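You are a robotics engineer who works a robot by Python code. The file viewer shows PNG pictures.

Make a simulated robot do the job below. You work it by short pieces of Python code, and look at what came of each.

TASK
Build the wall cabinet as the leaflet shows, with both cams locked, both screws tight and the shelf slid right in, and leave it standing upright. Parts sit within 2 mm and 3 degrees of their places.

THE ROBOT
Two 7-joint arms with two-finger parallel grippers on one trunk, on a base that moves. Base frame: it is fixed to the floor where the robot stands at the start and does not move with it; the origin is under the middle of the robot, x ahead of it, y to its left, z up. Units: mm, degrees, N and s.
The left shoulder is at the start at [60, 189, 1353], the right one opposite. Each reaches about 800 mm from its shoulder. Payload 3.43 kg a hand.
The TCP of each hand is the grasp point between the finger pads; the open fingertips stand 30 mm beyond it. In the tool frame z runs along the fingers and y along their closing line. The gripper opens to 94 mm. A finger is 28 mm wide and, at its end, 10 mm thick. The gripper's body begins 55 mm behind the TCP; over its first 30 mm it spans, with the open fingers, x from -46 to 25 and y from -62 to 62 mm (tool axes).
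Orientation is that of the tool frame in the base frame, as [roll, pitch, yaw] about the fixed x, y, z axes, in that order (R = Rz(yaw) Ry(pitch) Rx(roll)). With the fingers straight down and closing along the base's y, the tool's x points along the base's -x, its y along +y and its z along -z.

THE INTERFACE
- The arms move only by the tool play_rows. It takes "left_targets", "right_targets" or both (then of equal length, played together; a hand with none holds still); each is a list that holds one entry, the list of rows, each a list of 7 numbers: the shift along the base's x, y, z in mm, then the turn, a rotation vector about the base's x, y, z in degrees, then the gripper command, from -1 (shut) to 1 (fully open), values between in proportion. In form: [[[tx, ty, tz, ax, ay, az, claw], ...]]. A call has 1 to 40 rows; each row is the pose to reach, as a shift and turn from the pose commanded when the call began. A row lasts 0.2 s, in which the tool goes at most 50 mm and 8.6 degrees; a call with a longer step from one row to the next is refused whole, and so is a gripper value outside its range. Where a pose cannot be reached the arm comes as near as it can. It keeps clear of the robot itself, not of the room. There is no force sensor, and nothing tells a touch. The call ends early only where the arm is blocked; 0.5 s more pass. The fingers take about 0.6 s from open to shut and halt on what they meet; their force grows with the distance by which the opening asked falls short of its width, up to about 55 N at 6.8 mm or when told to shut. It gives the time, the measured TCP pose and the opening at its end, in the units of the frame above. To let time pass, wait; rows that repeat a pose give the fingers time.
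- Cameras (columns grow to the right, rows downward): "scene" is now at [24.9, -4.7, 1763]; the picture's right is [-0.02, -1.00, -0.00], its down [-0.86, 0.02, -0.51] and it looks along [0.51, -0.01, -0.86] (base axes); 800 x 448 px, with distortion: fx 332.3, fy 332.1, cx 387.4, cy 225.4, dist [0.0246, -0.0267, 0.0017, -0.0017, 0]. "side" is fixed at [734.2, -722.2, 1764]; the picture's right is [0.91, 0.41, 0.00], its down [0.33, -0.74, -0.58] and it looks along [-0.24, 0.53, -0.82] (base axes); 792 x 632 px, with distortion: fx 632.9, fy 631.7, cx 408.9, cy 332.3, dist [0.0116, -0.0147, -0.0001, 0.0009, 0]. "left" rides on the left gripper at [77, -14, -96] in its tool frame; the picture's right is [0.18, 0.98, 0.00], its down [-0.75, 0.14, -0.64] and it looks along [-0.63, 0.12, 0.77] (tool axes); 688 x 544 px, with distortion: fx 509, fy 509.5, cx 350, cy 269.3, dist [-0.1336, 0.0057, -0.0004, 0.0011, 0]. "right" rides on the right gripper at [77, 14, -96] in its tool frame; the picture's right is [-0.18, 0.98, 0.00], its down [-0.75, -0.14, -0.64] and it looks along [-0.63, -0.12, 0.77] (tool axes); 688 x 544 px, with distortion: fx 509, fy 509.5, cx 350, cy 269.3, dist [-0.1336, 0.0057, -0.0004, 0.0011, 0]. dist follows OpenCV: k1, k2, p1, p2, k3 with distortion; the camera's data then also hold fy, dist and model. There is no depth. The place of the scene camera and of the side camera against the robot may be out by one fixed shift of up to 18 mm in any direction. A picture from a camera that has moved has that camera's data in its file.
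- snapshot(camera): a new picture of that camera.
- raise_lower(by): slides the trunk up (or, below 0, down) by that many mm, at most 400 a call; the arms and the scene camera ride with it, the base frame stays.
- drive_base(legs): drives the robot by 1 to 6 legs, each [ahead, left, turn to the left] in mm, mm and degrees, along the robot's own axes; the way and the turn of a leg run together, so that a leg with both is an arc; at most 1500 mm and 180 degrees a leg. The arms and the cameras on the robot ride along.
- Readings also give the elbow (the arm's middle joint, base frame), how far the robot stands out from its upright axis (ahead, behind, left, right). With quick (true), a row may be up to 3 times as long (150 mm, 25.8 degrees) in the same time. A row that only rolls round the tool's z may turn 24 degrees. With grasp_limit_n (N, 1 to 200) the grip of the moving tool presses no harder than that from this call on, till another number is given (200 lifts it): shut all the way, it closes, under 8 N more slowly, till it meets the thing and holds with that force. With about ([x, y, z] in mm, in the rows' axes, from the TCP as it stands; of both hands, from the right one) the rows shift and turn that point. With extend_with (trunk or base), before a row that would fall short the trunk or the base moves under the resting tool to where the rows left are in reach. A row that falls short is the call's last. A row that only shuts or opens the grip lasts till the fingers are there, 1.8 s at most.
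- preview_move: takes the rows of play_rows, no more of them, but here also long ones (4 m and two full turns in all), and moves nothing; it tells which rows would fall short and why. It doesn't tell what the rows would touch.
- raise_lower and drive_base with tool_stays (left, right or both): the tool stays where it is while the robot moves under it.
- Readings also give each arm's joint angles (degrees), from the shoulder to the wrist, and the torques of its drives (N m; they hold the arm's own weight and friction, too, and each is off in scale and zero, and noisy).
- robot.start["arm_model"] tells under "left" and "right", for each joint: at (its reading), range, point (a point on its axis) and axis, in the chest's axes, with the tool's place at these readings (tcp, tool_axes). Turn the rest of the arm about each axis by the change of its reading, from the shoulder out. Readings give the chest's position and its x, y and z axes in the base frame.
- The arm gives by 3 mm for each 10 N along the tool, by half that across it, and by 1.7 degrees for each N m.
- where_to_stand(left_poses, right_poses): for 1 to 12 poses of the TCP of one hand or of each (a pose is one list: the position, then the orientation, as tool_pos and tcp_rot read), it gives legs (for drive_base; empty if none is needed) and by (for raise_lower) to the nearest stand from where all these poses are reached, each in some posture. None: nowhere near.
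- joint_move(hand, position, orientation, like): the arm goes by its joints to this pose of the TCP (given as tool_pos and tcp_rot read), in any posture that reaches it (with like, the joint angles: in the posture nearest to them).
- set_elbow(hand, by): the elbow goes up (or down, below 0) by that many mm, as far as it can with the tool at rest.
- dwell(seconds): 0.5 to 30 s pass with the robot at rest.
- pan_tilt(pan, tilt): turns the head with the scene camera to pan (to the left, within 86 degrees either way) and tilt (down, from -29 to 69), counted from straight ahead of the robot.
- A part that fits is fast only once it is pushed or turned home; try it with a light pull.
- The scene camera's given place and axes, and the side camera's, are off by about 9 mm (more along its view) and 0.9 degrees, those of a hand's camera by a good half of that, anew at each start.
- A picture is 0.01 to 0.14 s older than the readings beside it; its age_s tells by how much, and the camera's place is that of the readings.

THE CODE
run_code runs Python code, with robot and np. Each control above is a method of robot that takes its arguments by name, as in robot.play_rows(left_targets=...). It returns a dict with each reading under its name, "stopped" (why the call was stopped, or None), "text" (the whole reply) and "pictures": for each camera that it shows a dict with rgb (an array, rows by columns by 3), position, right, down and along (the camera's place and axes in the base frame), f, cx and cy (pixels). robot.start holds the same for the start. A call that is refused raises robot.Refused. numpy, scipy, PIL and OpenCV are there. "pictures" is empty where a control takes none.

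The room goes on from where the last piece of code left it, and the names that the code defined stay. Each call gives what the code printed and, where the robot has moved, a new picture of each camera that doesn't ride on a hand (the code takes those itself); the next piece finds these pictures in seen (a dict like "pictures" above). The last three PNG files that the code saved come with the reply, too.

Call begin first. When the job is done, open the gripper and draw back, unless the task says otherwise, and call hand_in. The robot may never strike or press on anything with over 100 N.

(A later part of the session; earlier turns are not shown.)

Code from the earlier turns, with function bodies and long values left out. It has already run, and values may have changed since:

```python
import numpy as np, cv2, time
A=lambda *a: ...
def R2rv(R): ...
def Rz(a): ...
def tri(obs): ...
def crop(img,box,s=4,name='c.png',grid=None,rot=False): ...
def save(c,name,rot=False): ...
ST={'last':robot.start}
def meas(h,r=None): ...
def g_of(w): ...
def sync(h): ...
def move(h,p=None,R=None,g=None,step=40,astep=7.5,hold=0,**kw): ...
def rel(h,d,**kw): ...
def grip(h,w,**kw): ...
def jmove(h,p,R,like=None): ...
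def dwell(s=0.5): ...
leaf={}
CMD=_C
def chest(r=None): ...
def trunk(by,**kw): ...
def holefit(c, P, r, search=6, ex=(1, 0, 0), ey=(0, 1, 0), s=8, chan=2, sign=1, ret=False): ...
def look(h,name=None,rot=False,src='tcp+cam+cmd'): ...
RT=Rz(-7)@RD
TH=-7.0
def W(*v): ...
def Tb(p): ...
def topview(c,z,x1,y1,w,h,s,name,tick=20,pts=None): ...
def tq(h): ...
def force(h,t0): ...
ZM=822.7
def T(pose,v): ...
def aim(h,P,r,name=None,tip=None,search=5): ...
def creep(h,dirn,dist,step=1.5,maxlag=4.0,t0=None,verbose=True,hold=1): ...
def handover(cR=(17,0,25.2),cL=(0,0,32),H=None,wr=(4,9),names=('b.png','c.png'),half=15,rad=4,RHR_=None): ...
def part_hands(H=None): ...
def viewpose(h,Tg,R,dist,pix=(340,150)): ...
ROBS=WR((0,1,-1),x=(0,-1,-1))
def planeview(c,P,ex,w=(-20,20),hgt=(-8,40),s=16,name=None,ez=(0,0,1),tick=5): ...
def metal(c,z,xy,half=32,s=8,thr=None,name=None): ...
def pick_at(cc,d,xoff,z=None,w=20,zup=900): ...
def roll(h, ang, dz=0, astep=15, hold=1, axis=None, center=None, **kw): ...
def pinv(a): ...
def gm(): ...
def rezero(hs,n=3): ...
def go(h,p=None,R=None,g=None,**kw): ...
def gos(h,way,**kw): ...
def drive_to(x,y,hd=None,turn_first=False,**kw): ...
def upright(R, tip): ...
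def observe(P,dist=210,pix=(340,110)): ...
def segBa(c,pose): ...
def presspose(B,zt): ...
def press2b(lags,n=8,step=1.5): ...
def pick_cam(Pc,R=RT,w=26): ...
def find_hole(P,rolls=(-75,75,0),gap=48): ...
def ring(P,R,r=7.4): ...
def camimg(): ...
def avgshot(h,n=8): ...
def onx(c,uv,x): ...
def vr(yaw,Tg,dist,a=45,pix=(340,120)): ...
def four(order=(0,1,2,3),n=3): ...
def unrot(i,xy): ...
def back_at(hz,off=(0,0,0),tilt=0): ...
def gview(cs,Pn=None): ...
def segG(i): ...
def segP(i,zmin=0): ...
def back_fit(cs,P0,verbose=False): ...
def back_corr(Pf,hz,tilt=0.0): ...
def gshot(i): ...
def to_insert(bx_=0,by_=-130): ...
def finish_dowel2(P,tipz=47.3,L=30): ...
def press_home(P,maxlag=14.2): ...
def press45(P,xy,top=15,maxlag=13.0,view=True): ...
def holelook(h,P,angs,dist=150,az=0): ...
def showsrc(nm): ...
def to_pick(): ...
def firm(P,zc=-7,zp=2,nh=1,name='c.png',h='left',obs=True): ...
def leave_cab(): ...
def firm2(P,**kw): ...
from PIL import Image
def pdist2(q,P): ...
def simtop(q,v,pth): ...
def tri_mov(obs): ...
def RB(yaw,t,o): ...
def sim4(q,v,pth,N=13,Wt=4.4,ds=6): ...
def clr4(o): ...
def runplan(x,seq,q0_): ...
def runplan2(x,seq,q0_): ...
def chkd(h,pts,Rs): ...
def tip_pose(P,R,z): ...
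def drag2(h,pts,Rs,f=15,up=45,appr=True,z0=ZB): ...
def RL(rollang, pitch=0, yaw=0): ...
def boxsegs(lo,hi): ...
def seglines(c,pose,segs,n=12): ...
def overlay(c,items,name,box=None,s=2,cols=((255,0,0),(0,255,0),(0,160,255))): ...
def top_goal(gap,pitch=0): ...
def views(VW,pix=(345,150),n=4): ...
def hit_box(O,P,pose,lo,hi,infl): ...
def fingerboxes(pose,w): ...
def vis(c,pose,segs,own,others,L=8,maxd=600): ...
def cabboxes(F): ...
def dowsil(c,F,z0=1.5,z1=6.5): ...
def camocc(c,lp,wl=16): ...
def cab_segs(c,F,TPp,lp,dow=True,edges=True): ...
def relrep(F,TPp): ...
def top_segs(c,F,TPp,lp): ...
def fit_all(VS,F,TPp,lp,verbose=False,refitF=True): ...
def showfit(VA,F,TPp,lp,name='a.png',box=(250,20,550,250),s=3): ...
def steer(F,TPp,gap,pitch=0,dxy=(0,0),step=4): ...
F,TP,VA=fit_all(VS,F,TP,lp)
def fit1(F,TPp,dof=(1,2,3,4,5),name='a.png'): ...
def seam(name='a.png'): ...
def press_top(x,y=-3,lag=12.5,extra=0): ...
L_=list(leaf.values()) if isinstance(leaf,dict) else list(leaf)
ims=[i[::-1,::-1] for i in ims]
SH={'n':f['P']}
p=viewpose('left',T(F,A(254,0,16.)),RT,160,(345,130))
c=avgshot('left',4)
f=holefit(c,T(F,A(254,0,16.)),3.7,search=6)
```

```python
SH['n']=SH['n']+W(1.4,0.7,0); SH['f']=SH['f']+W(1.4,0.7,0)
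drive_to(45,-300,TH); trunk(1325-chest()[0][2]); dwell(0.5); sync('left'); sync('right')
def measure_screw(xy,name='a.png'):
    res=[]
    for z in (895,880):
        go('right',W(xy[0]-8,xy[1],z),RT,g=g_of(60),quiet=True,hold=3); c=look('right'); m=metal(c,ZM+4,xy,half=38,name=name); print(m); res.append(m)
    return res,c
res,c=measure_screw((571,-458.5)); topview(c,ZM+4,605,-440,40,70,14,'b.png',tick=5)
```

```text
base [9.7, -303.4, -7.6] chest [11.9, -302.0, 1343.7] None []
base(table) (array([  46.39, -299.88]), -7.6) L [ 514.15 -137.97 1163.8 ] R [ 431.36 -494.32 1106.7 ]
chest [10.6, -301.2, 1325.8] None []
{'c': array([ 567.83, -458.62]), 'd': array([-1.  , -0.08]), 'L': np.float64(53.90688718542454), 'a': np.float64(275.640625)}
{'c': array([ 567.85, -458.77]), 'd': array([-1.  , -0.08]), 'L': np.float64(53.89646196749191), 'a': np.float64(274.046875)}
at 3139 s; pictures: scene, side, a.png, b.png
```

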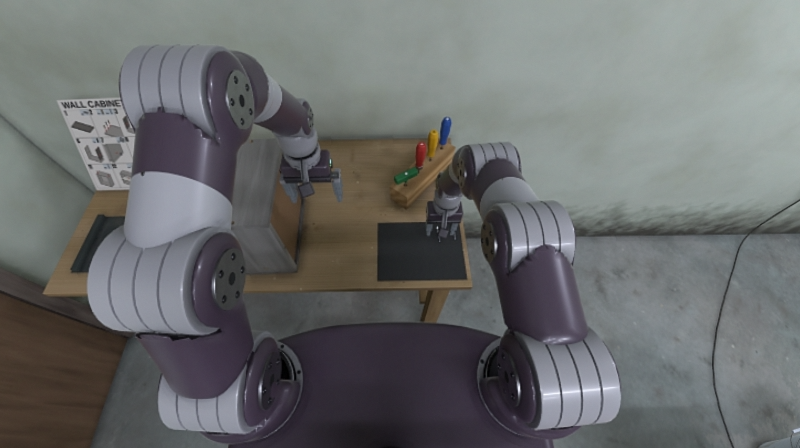

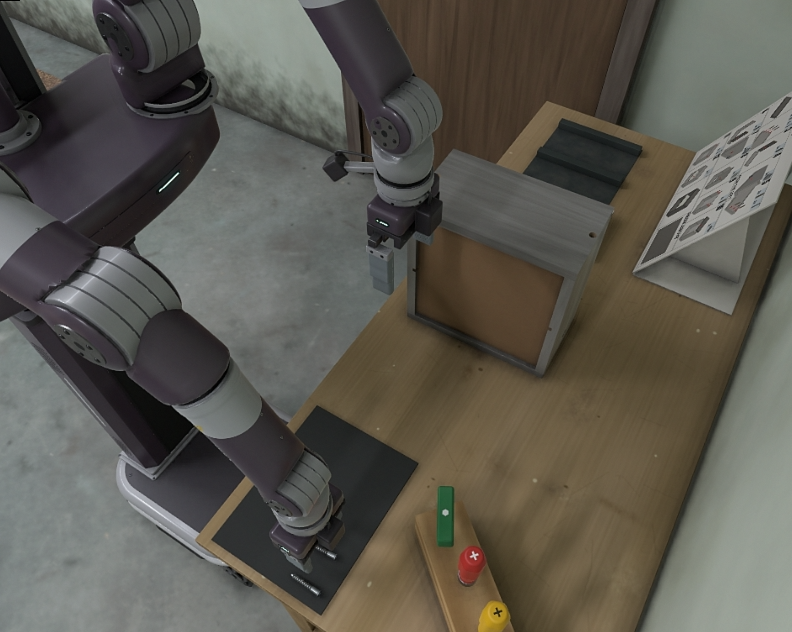

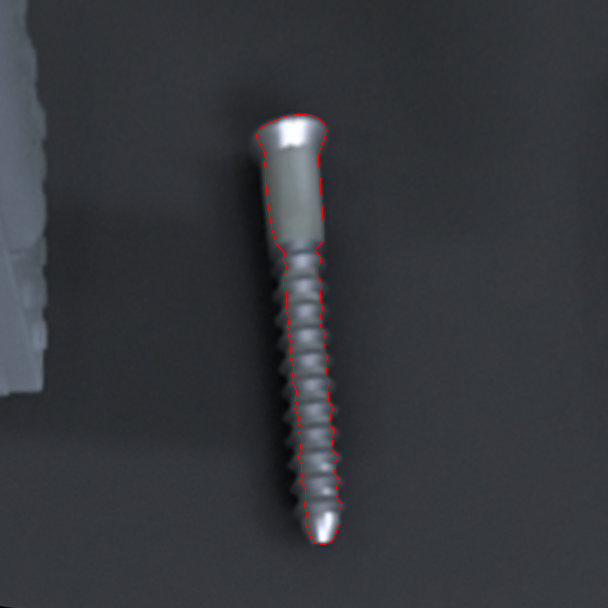

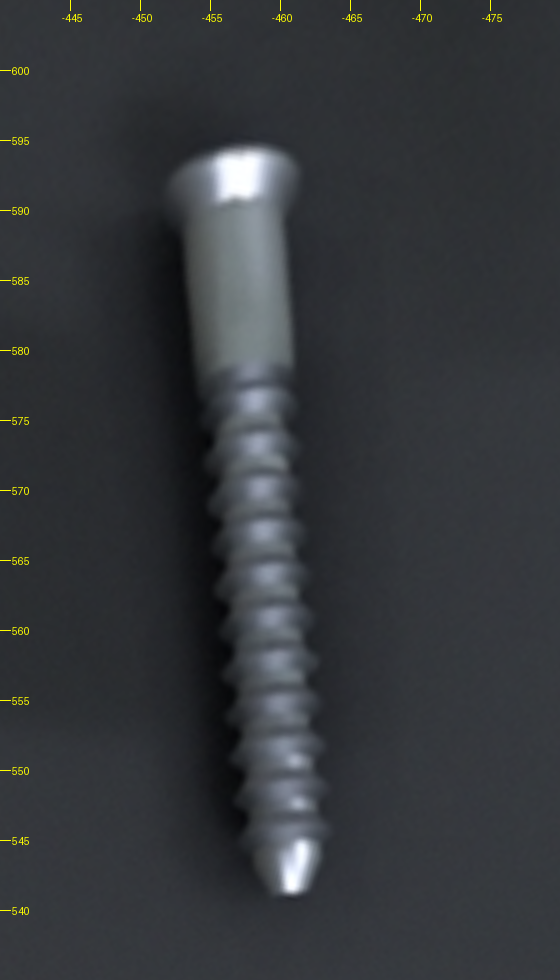

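```python
def get_screw(res):
    d=np.mean([m['d'] for m in res],0); cc=np.mean([m['c'] for m in res],0)+d*1.0
    c=pick_at(cc,d,-13.0,w=20,zup=930); save(c,'a.png'); w=ST['last']['right_grip_width']; print('w',w); assert 3<w<9
    drive_to(-40,-300,TH); CMD['right'][2]=-1
    trunk(1345-chest()[0][2]); dwell(0.5); sync('left'); sync('right'); CMD['right'][2]=-1
    return handover(cR=(-13,0,25.6),cL=(0,0,39),wr=(4,10.5),half=25,rad=3.5,RHR_=ROBS)
cl,cr=get_screw(res)
```

```text
right pos [ 494.1 -524.5  856.6] rpy [179.9  -0.2 177.9] w 20.2 | dpos [ 0.39 -0.57  3.1 ] drot [0.11 0.2  0.13] | J [-4. 80. 20. 56. -0. 24. -1.] t 3141.1 
right pos [ 494.6 -524.2  856.9] rpy [179.9  -0.1 177.9] w 5.0 | dpos [ 0.89 -0.27  3.4 ] drot [0.1  0.1  0.13] | J [-4. 80. 20. 57. -0. 24. -1.] t 3141.9 
w 5.0
base [-74.8, -293.1, -7.3] chest [-74.1, -291.7, 1325.2] None []
base(table) (array([ -38.22, -299.99]), -7.3) L [ 428.86 -139.98 1142.9 ] R [ 470.69 -460.17  933.9 ]
chest [-73.8, -291.3, 1345.0] None []
left pos [ 441.1 -346.6  956.3] rpy [-135.    0.  173.] w 23.6 | dpos [-0.05 -0.84  3.72] drot [-0.  0. -0.] | J [ -4.  72.  33.  47.  67.  50. -51.] t 3159.3 
right pos [ 433.4 -400.1  934.9] rpy [179.8  44.8 -97.3] w 5.0 | dpos [-1.06  0.13  0.99] drot [-0.18  0.17 -0.16] | J [  -0.   78.   27.   48.   65.   51. -143.] t 3159.3 
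left pos [ 440.3 -345.6  955. ] rpy [-135.1   -0.1  173.1] w 8.2 | dpos [-0.85  0.16  2.42] drot [0.11 0.09 0.1 ] | J [ -4.  72.  33.  47.  67.  50. -51.] t 3160.1 
left pos [ 441.  -336.9  964.3] rpy [-135.    -0.1  173. ] w 8.2 | dpos [-1.18  0.44  3.24] drot [ 0.01  0.1  -0.  ] | J [ -3.  70.  33.  48.  66.  50. -51.] t 3162.7
at 3163 s; pictures: scene, side, a.png, b.png, c.png
```

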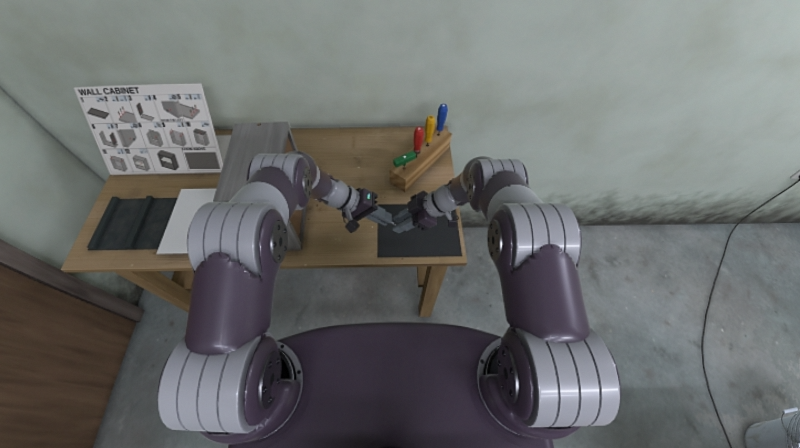

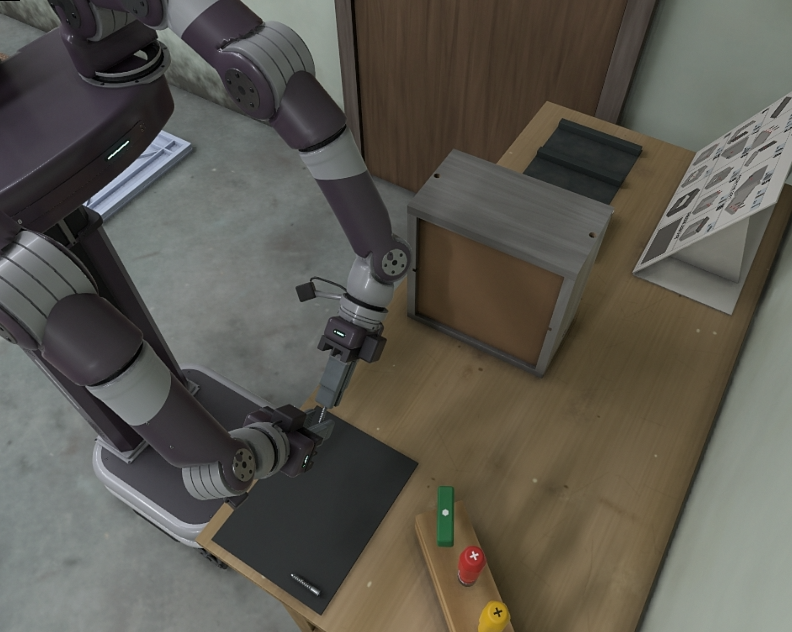

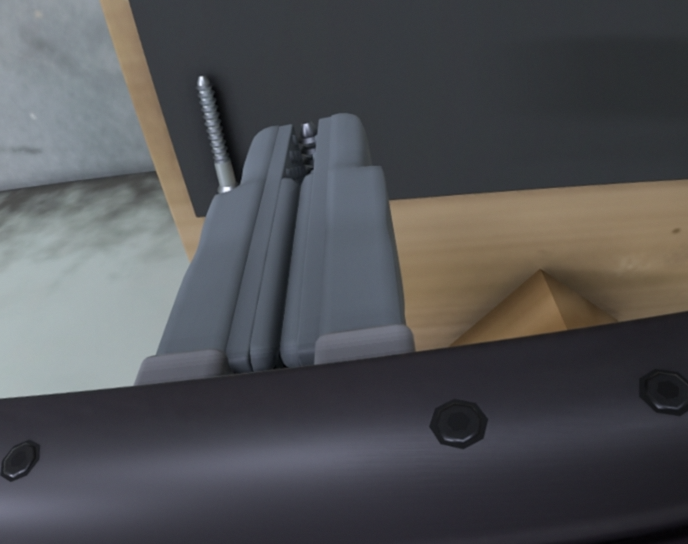

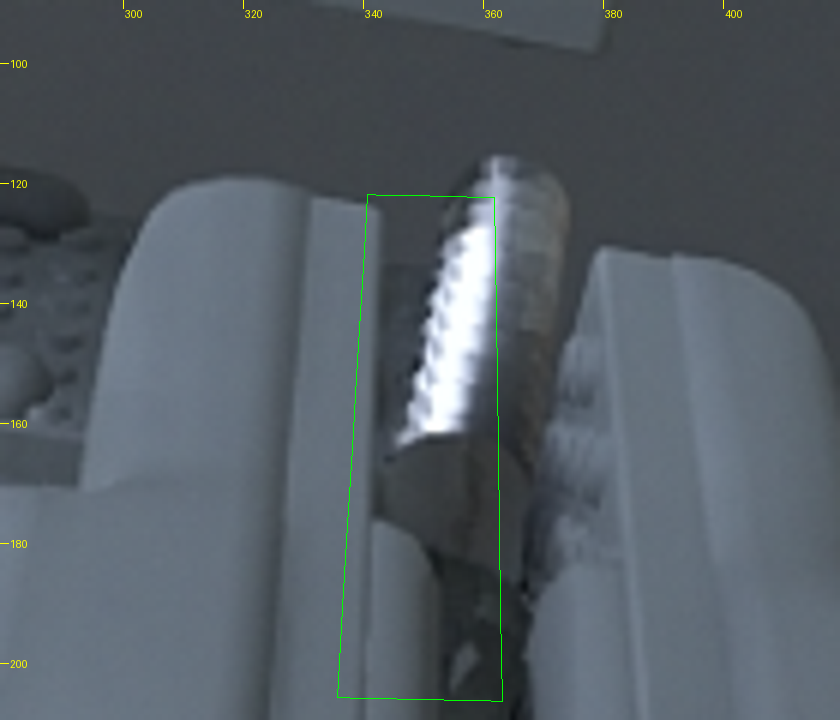

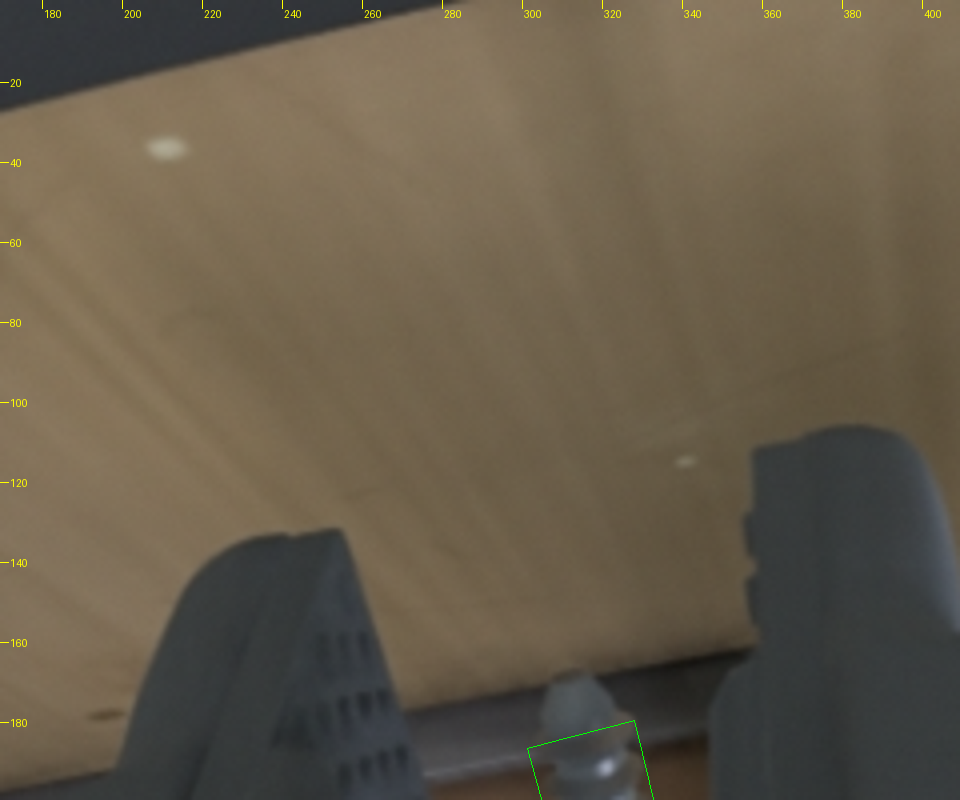

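```python
Pt=tri([(cl,(363.5,119)),(cr,(313,170))]); Pt=Pt[0] if isinstance(Pt,tuple) else Pt
TS=T(pinv(cl['pose']),Pt); print('tip in tool',TS)
def to_insert2(bx_,by_):
    part_hands(); CMD['left'][2]=-1
    go('left',W(420,-140,1185),RT,quiet=True); go('right',W(400,-480,1120),RT,g=g_of(70),quiet=True)
    trunk(1410-chest()[0][2]); dwell(1.0); sync('left'); sync('right'); CMD['left'][2]=-1
    drive_to(bx_,by_,TH); CMD['left'][2]=-1; rezero(['left','right'],2)
to_insert2(0,-134)
c=look('left'); crop(c['rgb'],(280,90,420,210),6,'b.png',grid=20)
go('left',SH['n']+A(0,0,40)-RT@TS,RT,hold=4,quiet=True); d,f=aim('left',SH['n'],5.4,'a.png',TS)
```

```text
tip in tool [ 0.32  3.76 66.08]
chest [-74.7, -292.1, 1408.0] None []
base [-21.0, -133.1, -7.4] chest [-15.2, -134.1, 1407.7] None []
base(table) (array([  -4.7 , -134.88]), -7.4) L [ 457.03   25.29 1249.6 ] R [ 437.71 -316.31 1183.5 ]
left rezero [ 0.15 -0.05 -0.15] [0.35 0.05 0.05] [0.01 0.1  0.  ]
right rezero [ 0.05  0.   -0.05] [0.35 0.1  0.15] [0. 0. 0.]
hole [ 460.15   -3.8  1100.34] r 5.37 rms 0.04 tip [ 459.61   -2.18 1140.2 ] d [  0.54  -1.62 -39.86]
at 3183 s; pictures: scene, side, b.png, a.png
```

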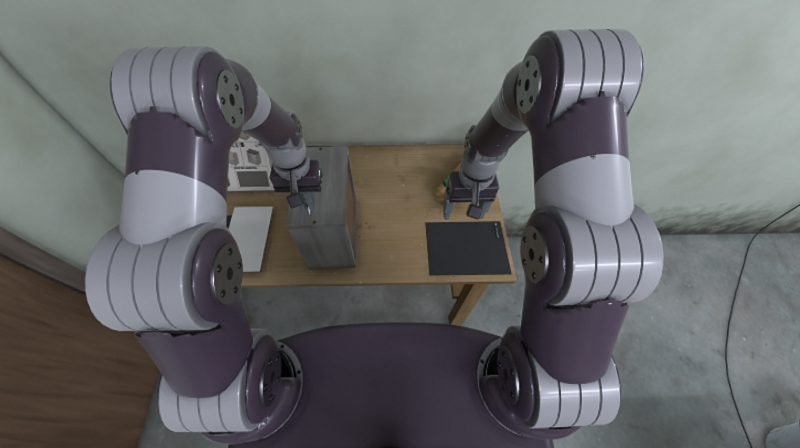

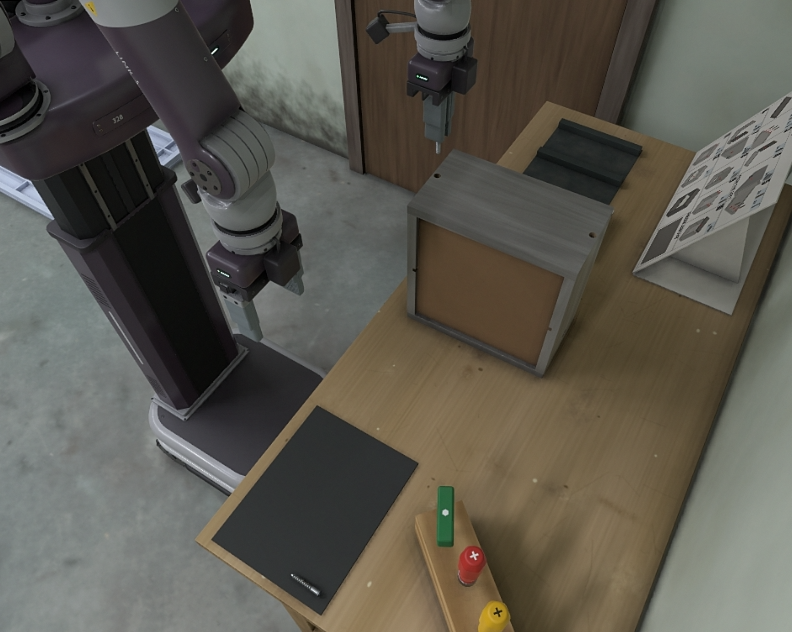

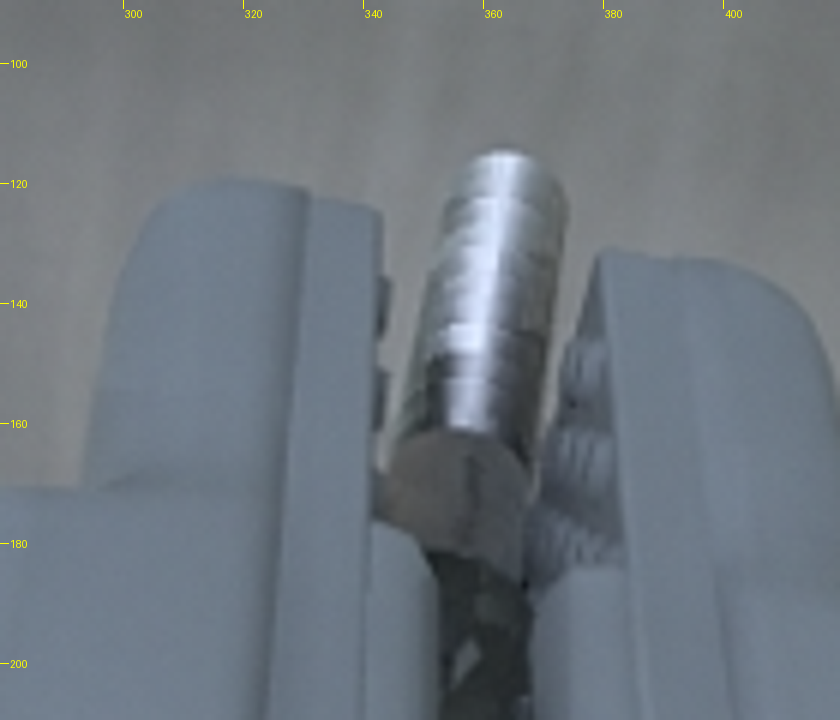

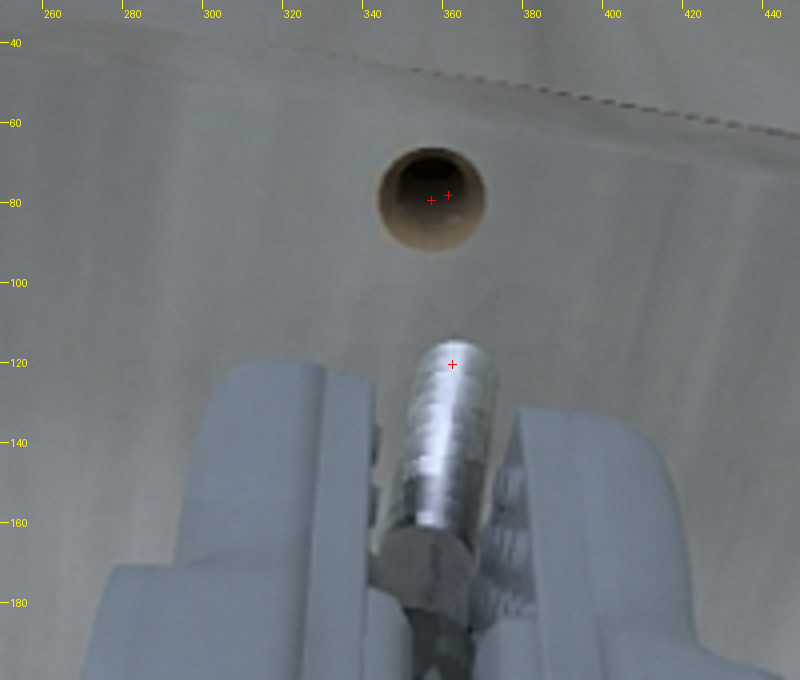

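```python
Ph=f['P']; rel('left',(d[0],d[1],d[2]+25),step=10,hold=3,quiet=True); d,f=aim('left',Ph,5.4,None,TS); Ph=f['P']
rel('left',(d[0]*.7,d[1]*.7,d[2]+4),step=8,hold=3,quiet=True)
observe(Ph+A(0,0,8))
def sview(P,name='b.png',hgt=(-8,50),w=(-20,20),s=14,fit=True):
    c=avgshot('right',3); f=holefit(c,P,5.4,search=4) if fit else {'P':P}; print('hole(obs)',Tb(f['P']),f.get('rms')); planeview(c,f['P'],W(1,0,0),w,hgt,s,name); return f['P']
Po=sview(Ph); c=look('left'); crop(c['rgb'],(280,90,420,210),6,'a.png',grid=20)
```

```text
hole [ 460.21   -3.63 1100.34] r 5.4 rms 0.04 tip [ 459.33   -3.82 1126.07] d [  0.88   0.19 -25.72]
hole(obs) [ 458.92   54.01 1100.34] 0.1807590116873206
at 3192 s; pictures: scene, side, b.png, a.png
```

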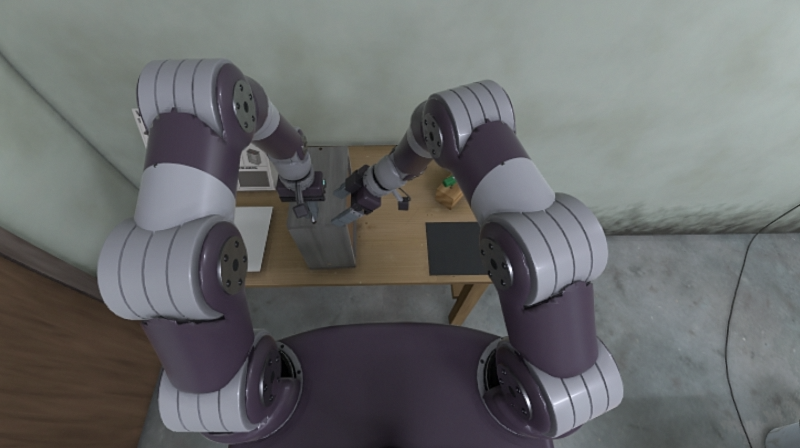

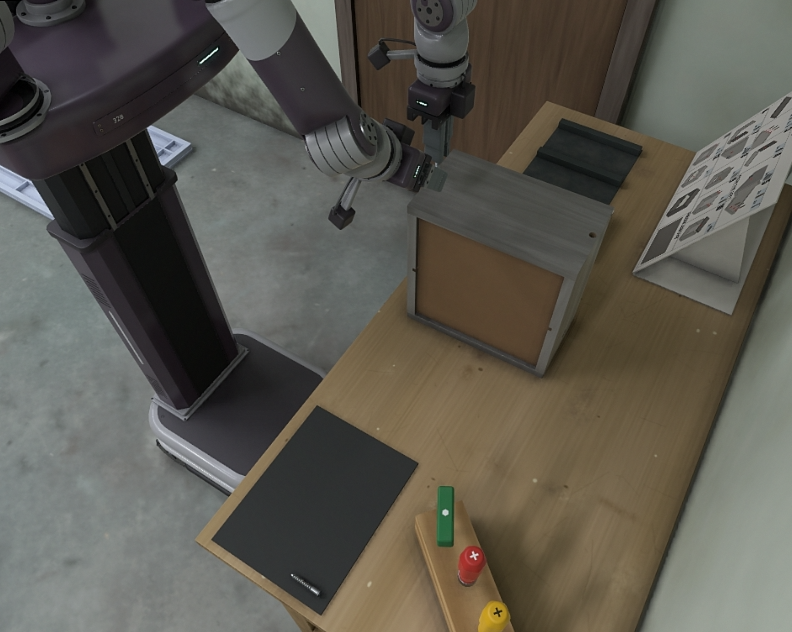

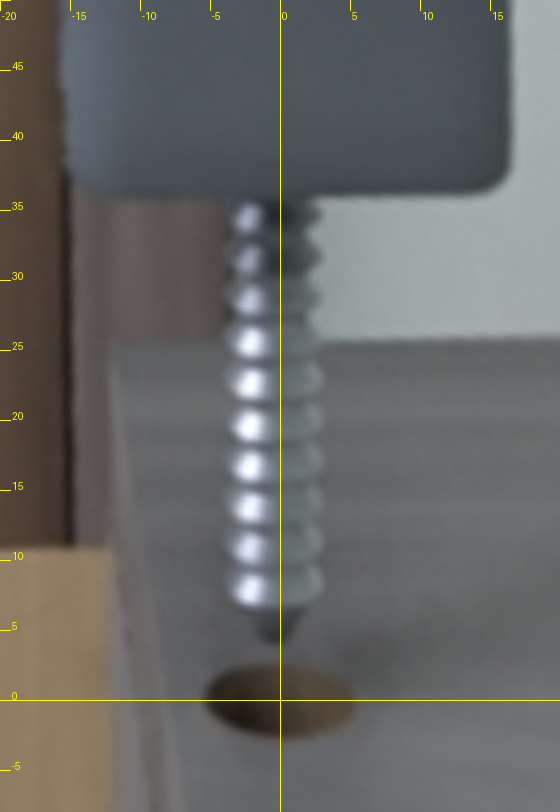

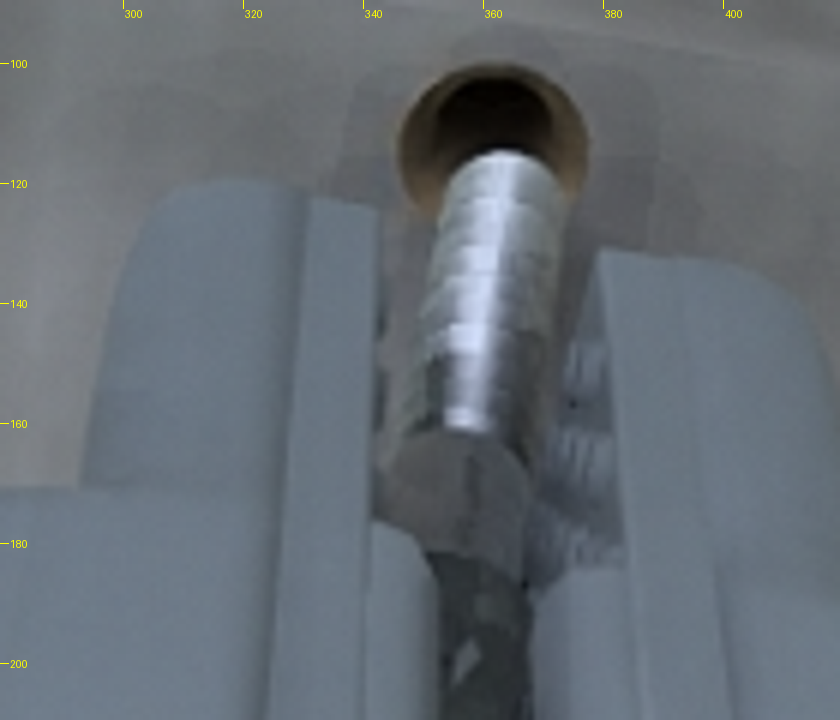

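```python
def screw_in_hole(Ph,TS,head=(0,0,16),dx=0):
    tp=T(CMD['left'],TS)+W(dx,0,0); Ru=upright(RT,TS-A(head)); move('left',tp-Ru@TS,Ru,astep=2,hold=2,quiet=True)
    t0=tq('left'); log=creep('left',(0,0,-1),30,step=2,maxlag=3.0,verbose=False,t0=t0)
    print([(round(a_,1),round(float(b_),1)) for a_,b_ in log],'tip depth',round(Ph[2]-T(meas('left'),TS)[2],1),force('left',t0).round(0))
screw_in_hole(Ph,TS,dx=0.3); sview(Po,fit=False)
```

```text
[(2.0, 0.5), (4.0, 0.6), (6.0, 0.7), (8.0, 0.2), (10.0, 0.6), (12.0, 0.7), (14.0, 1.3), (16.0, 0.6), (18.0, 1.4), (20.0, 1.0), (22.0, -0.1), (24.0, 1.8), (26.0, 3.6)] tip depth 18.8 [-1.  2. 11.]
hole(obs) [ 458.92   54.01 1100.34] None
at 3201 s; pictures: scene, side, b.png
```

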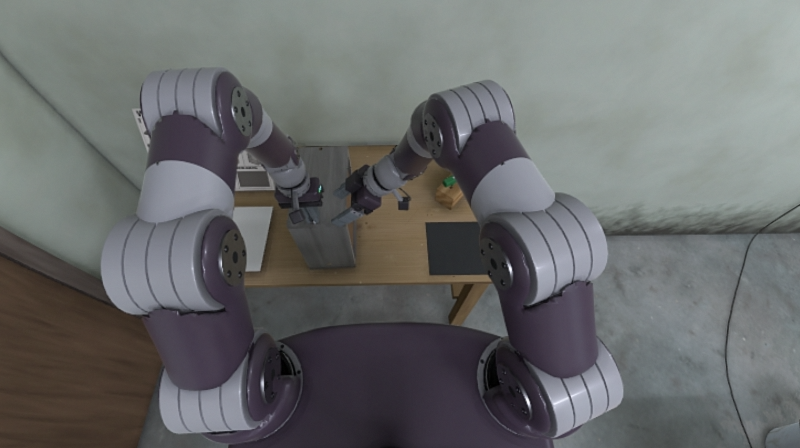

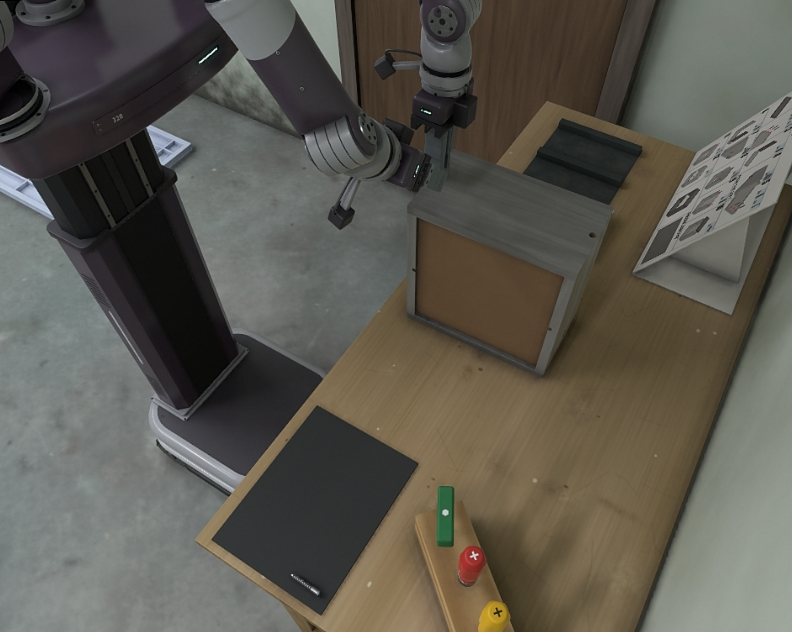

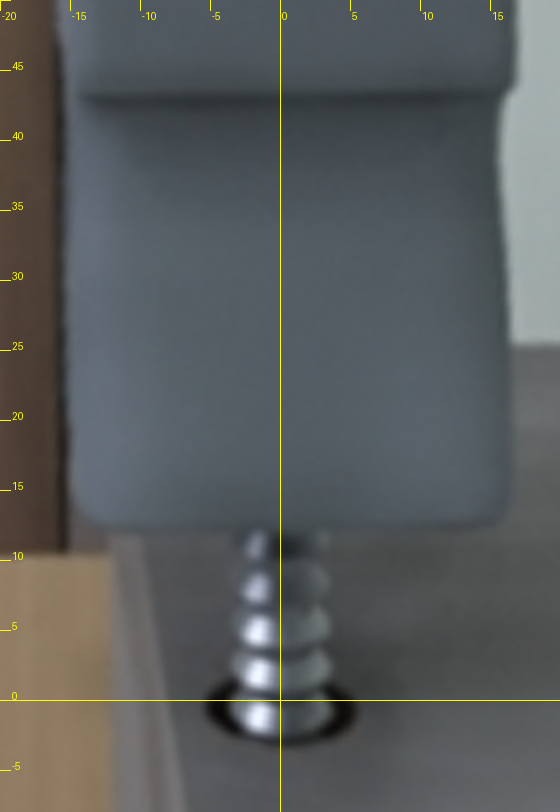

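```python
def start_thread(TS,tot=150,n=5):
    for i in range(n):
        roll('left',tot/n,dz=3.05*tot/n/360,axis=A(0,0,-1),center=T(CMD['left'],TS),astep=7.5,hold=1,quiet=True)
        p,R=meas('left'); print(i,'t7 %.2f'%tq('left')[6],'z %.1f'%p[2],(p-CMD['left'][0]).round(1),R2rv(CMD['left'][1].T@R).round(1),ST['last']['left_grip_width'],ST['last']['left_joint angles'][6])
print('t7',tq('left')[6]); start_thread(TS); sview(Po,fit=False)
```

```text
t7 -0.1
0 t7 -0.20 z 1147.2 [-0.4  0.5  3.5] [ 0.   0.1 -0.6] 8.3 -37.8
1 t7 -0.22 z 1146.7 [-0.8 -0.4  3.3] [ 0.1 -0.1 -0.4] 8.3 -64.7
2 t7 -0.13 z 1146.8 [-1.2  0.4  3.6] [ 0.1 -0.3 -0.4] 8.2 -90.4
3 t7 -0.17 z 1145.5 [-2.   0.8  2.6] [ 0.2 -0.2 -0.3] 7.8 -115.8
4 t7 -0.21 z 1145.4 [-1.2 -1.1  2.7] [ 0.3 -0.1 -0.3] 8.3 -141.0
hole(obs) [ 458.92   54.01 1100.34] None
at 3207 s; pictures: scene, side, b.png
```

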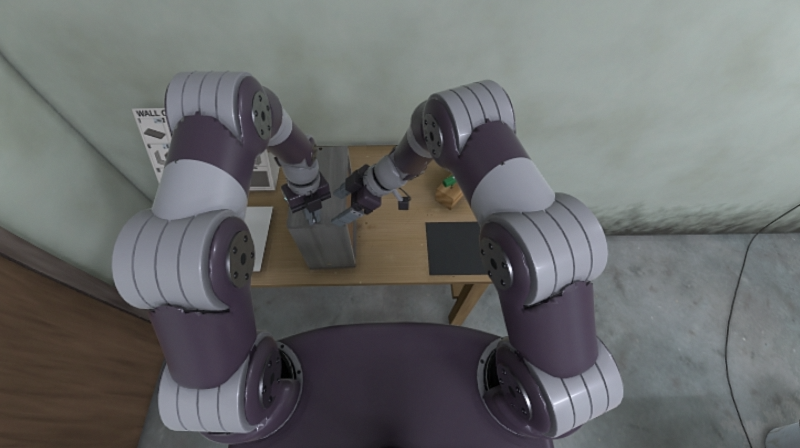

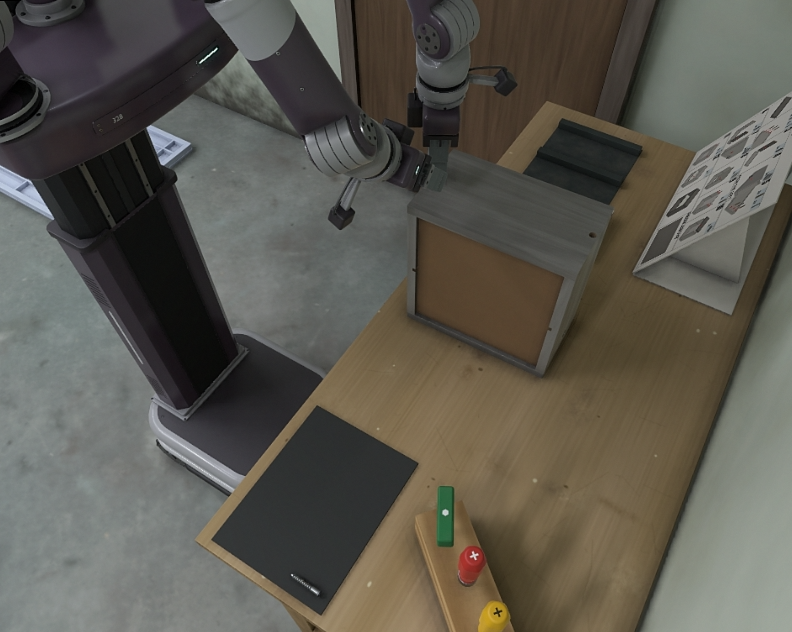

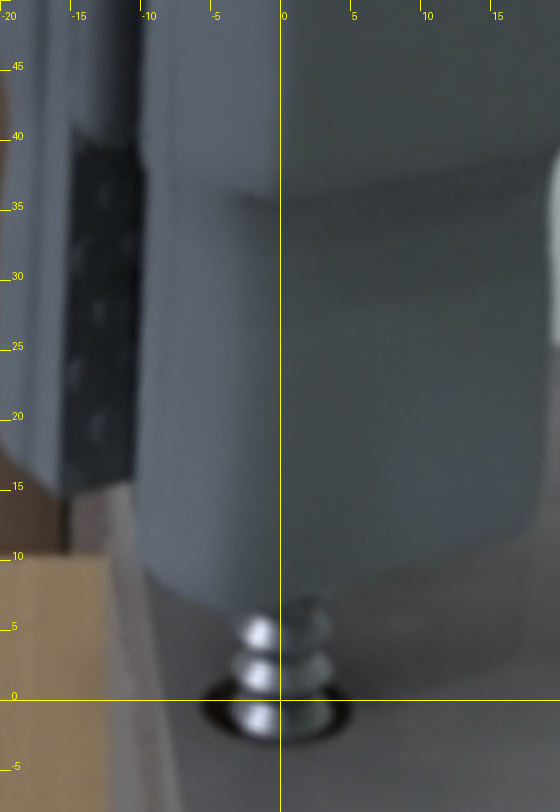

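```python
rel('left',(0,0,2.5),hold=1,quiet=True); grip('left',24,quiet=True); pc=CMD['left'][0].copy()
move('left',pc+A(0,0,45),step=12,quiet=True)
go('left',A(Ph[0],Ph[1],1200),Rz(-75)@RT,g=g_of(60),quiet=True)
p=viewpose('left',Ph+A(0,0,30),RT,135,(352,150)); go('left',p+A(0,0,25),RT,quiet=True); print(Tb(p)); go('left',p+A(0,0,5),RT,g=g_of(70),hold=3,quiet=True)
c=avgshot('left',6); planeview(c,Ph+A(0,0,30),W(0,-1,0),(-12,12),(-12,12),24,'a.png',ez=W(1,0,0)); sview(Po,fit=False)
```

```text
[ 467.13   53.81 1155.58]
hole(obs) [ 458.92   54.01 1100.34] None
at 3215 s; pictures: scene, side, a.png, b.png
```

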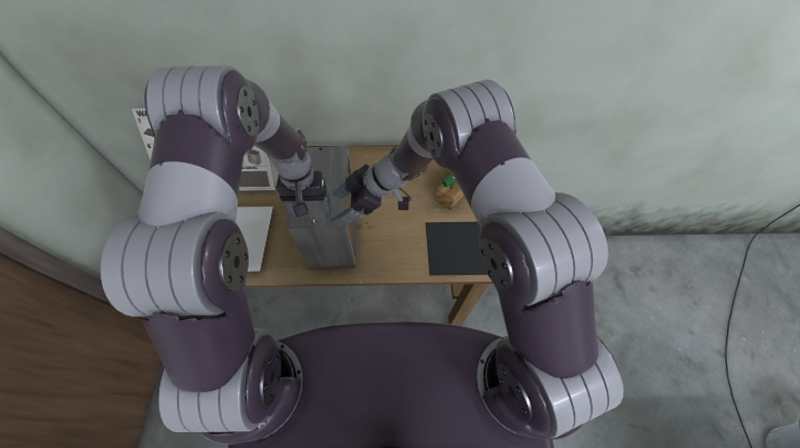

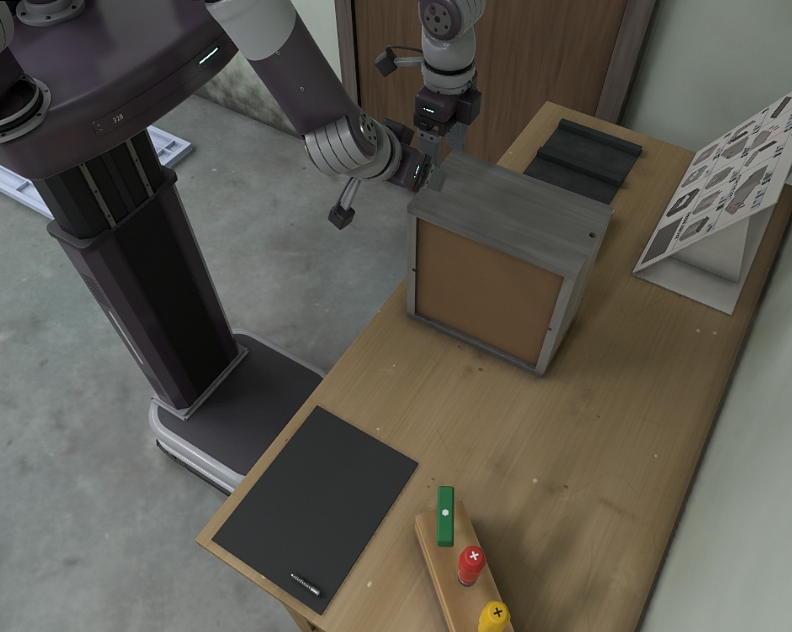

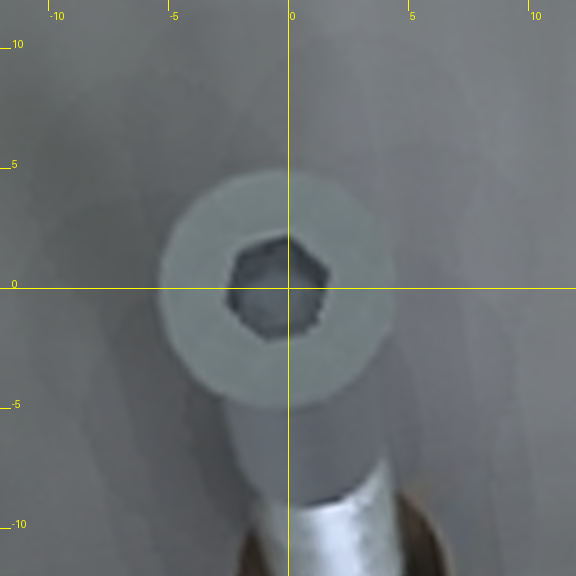

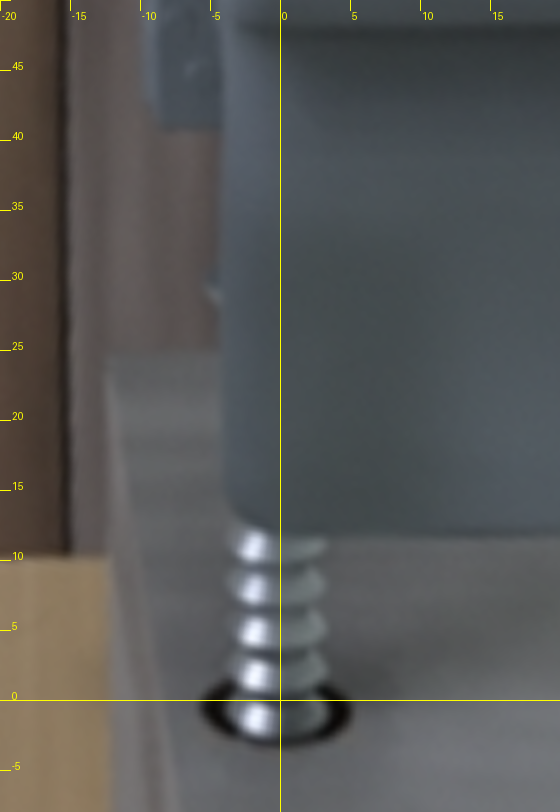

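```python
SH['n']=Ph.copy()
def leave_cab2():
    p=Tb(CMD['left'][0]); go('left',W(p[0],p[1],1230),RT,quiet=True)
    p=Tb(CMD['right'][0]); gos('right',[(W(p[0],min(p[1]-70,-150),1200),ROBS),(W(p[0],-300,1190),Rz(90)@RT),(W(p[0],-330,1150),RT)],quiet=True)
leave_cab2(); go('left',W(440,20,1230),RT,quiet=True)
drive_to(55,-300,TH); trunk(1325-chest()[0][2]); dwell(1.0); sync('left'); sync('right'); rezero(['left','right'],2)
print(Tb(CMD['left'][0]))
res,c=measure_screw((578,-510))
```

```text
base [20.5, -307.7, -7.4] chest [23.0, -306.3, 1408.7] None []
base(table) (array([  57.73, -302.82]), -7.3) L [ 498.13 -145.38 1231.1 ] R [ 518.87 -495.66 1149.6 ]
chest [22.1, -305.5, 1327.0] None []
left rezero [0.6 0.4 0.2] [0.2 0.1 0. ] [0. 0. 0.]
right rezero [-0.35  0.3  -0.45] [0.35 0.5  0.65] [-0.   -0.   -0.05]
[ 498.59 -145.82 1147.2 ]
{'c': array([ 577.63, -508.99]), 'd': array([-1.  ,  0.02]), 'L': np.float64(54.04202116371762), 'a': np.float64(278.734375)}
{'c': array([ 577.32, -509.55]), 'd': array([-1.  ,  0.02]), 'L': np.float64(54.42247418700126), 'a': np.float64(280.921875)}
at 3233 s; pictures: scene, side, a.png
```

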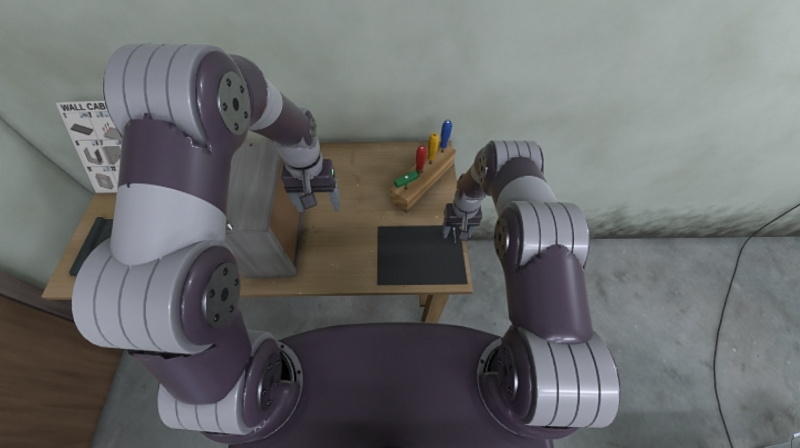

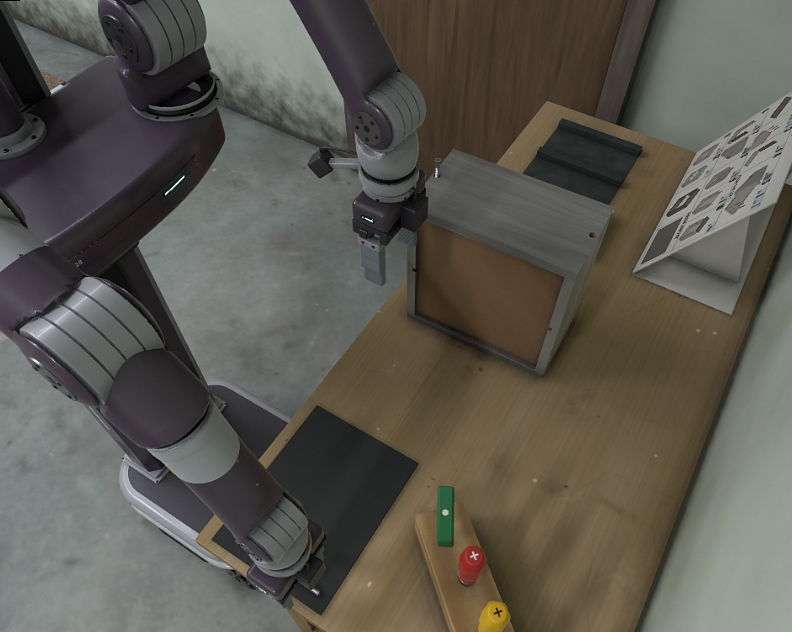

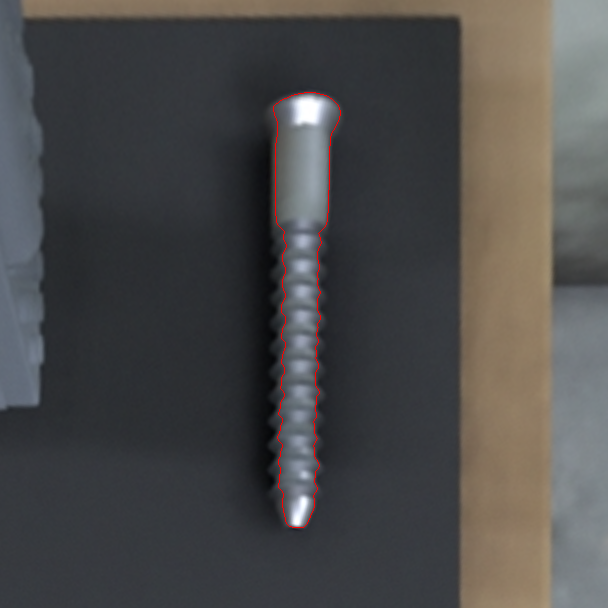

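```python
def get_screw(res):
    d=np.mean([m['d'] for m in res],0); cc=np.mean([m['c'] for m in res],0)+d*1.0
    c=pick_at(cc,d,-13.0,w=20,zup=930); save(c,'a.png'); w=ST['last']['right_grip_width']; print('w',w); assert 3<w<9
    drive_to(-40,-300,TH); CMD['right'][2]=-1
    trunk(1345-chest()[0][2]); dwell(1.0); sync('left'); sync('right'); CMD['right'][2]=-1; rezero(['left','right'],2)
    return handover(cR=(-13,0,25.6),cL=(0,0,39),wr=(4,10.5),half=25,rad=3.5,RHR_=ROBS)
cl,cr=get_screw(res); crop(cr['rgb'],(260,130,380,230),7,'c.png',grid=10)
```

```text
right pos [ 495.8 -573.8  853.6] rpy [179.7  -0.3 172. ] w 20.3 | dpos [-1.45  0.07  0.1 ] drot [0.34 0.25 0.12] | J [ 2. 81. 18. 59.  0. 23. -2.] t 3235.2 
right pos [ 496.  -574.2  853.4] rpy [179.9   0.1 171.9] w 5.2 | dpos [-1.25 -0.33 -0.1 ] drot [ 0.08 -0.11  0.02] | J [ 2. 80. 18. 59.  1. 22. -2.] t 3236.1 
w 5.2
base [-77.9, -291.1, -7.1] chest [-73.1, -291.6, 1326.2] None []
base(table) (array([ -41.64, -298.4 ]), -7.1) L [ 400.95 -143.3  1146.5 ] R [ 466.01 -506.58  930.6 ]
chest [-73.3, -291.3, 1344.6] None []
left rezero [-0.05 -0.1  -0.15] [0.25 0.2  0.25] [0. 0. 0.]
right rezero [ 0.1  -0.1  -0.45] [0.3  0.2  0.25] [0. 0. 0.]
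left pos [ 441.6 -344.5  953. ] rpy [-135.3    0.1  173.1] w 24.0 | dpos [0.45 1.26 0.42] drot [ 0.29 -0.14  0.1 ] | J [ -4.  72.  34.  45.  67.  50. -50.] t 3255.3 
right pos [ 435.5 -399.1  933.8] rpy [179.8  45.1 -97. ] w 5.2 | dpos [ 1.04  1.13 -0.11] drot [0.12 0.13 0.14] | J [   0.   79.   24.   48.   65.   51. -143.] t 3255.3 
left pos [ 441.7 -344.4  953. ] rpy [-135.3    0.   173.2] w 7.9 | dpos [0.55 1.36 0.42] drot [ 0.3  -0.04  0.2 ] | J [ -4.  72.  34.  45.  67.  50. -50.] t 3256.1 
left pos [ 442.2 -336.   962. ] rpy [-135.3    0.1  173.2] w 7.9 | dpos [0.02 1.34 0.94] drot [ 0.29 -0.14  0.2 ] | J [ -3.  69.  34.  47.  66.  50. -51.] t 3257.7
at 3258 s; pictures: scene, side, a.png, b.png, c.png
```

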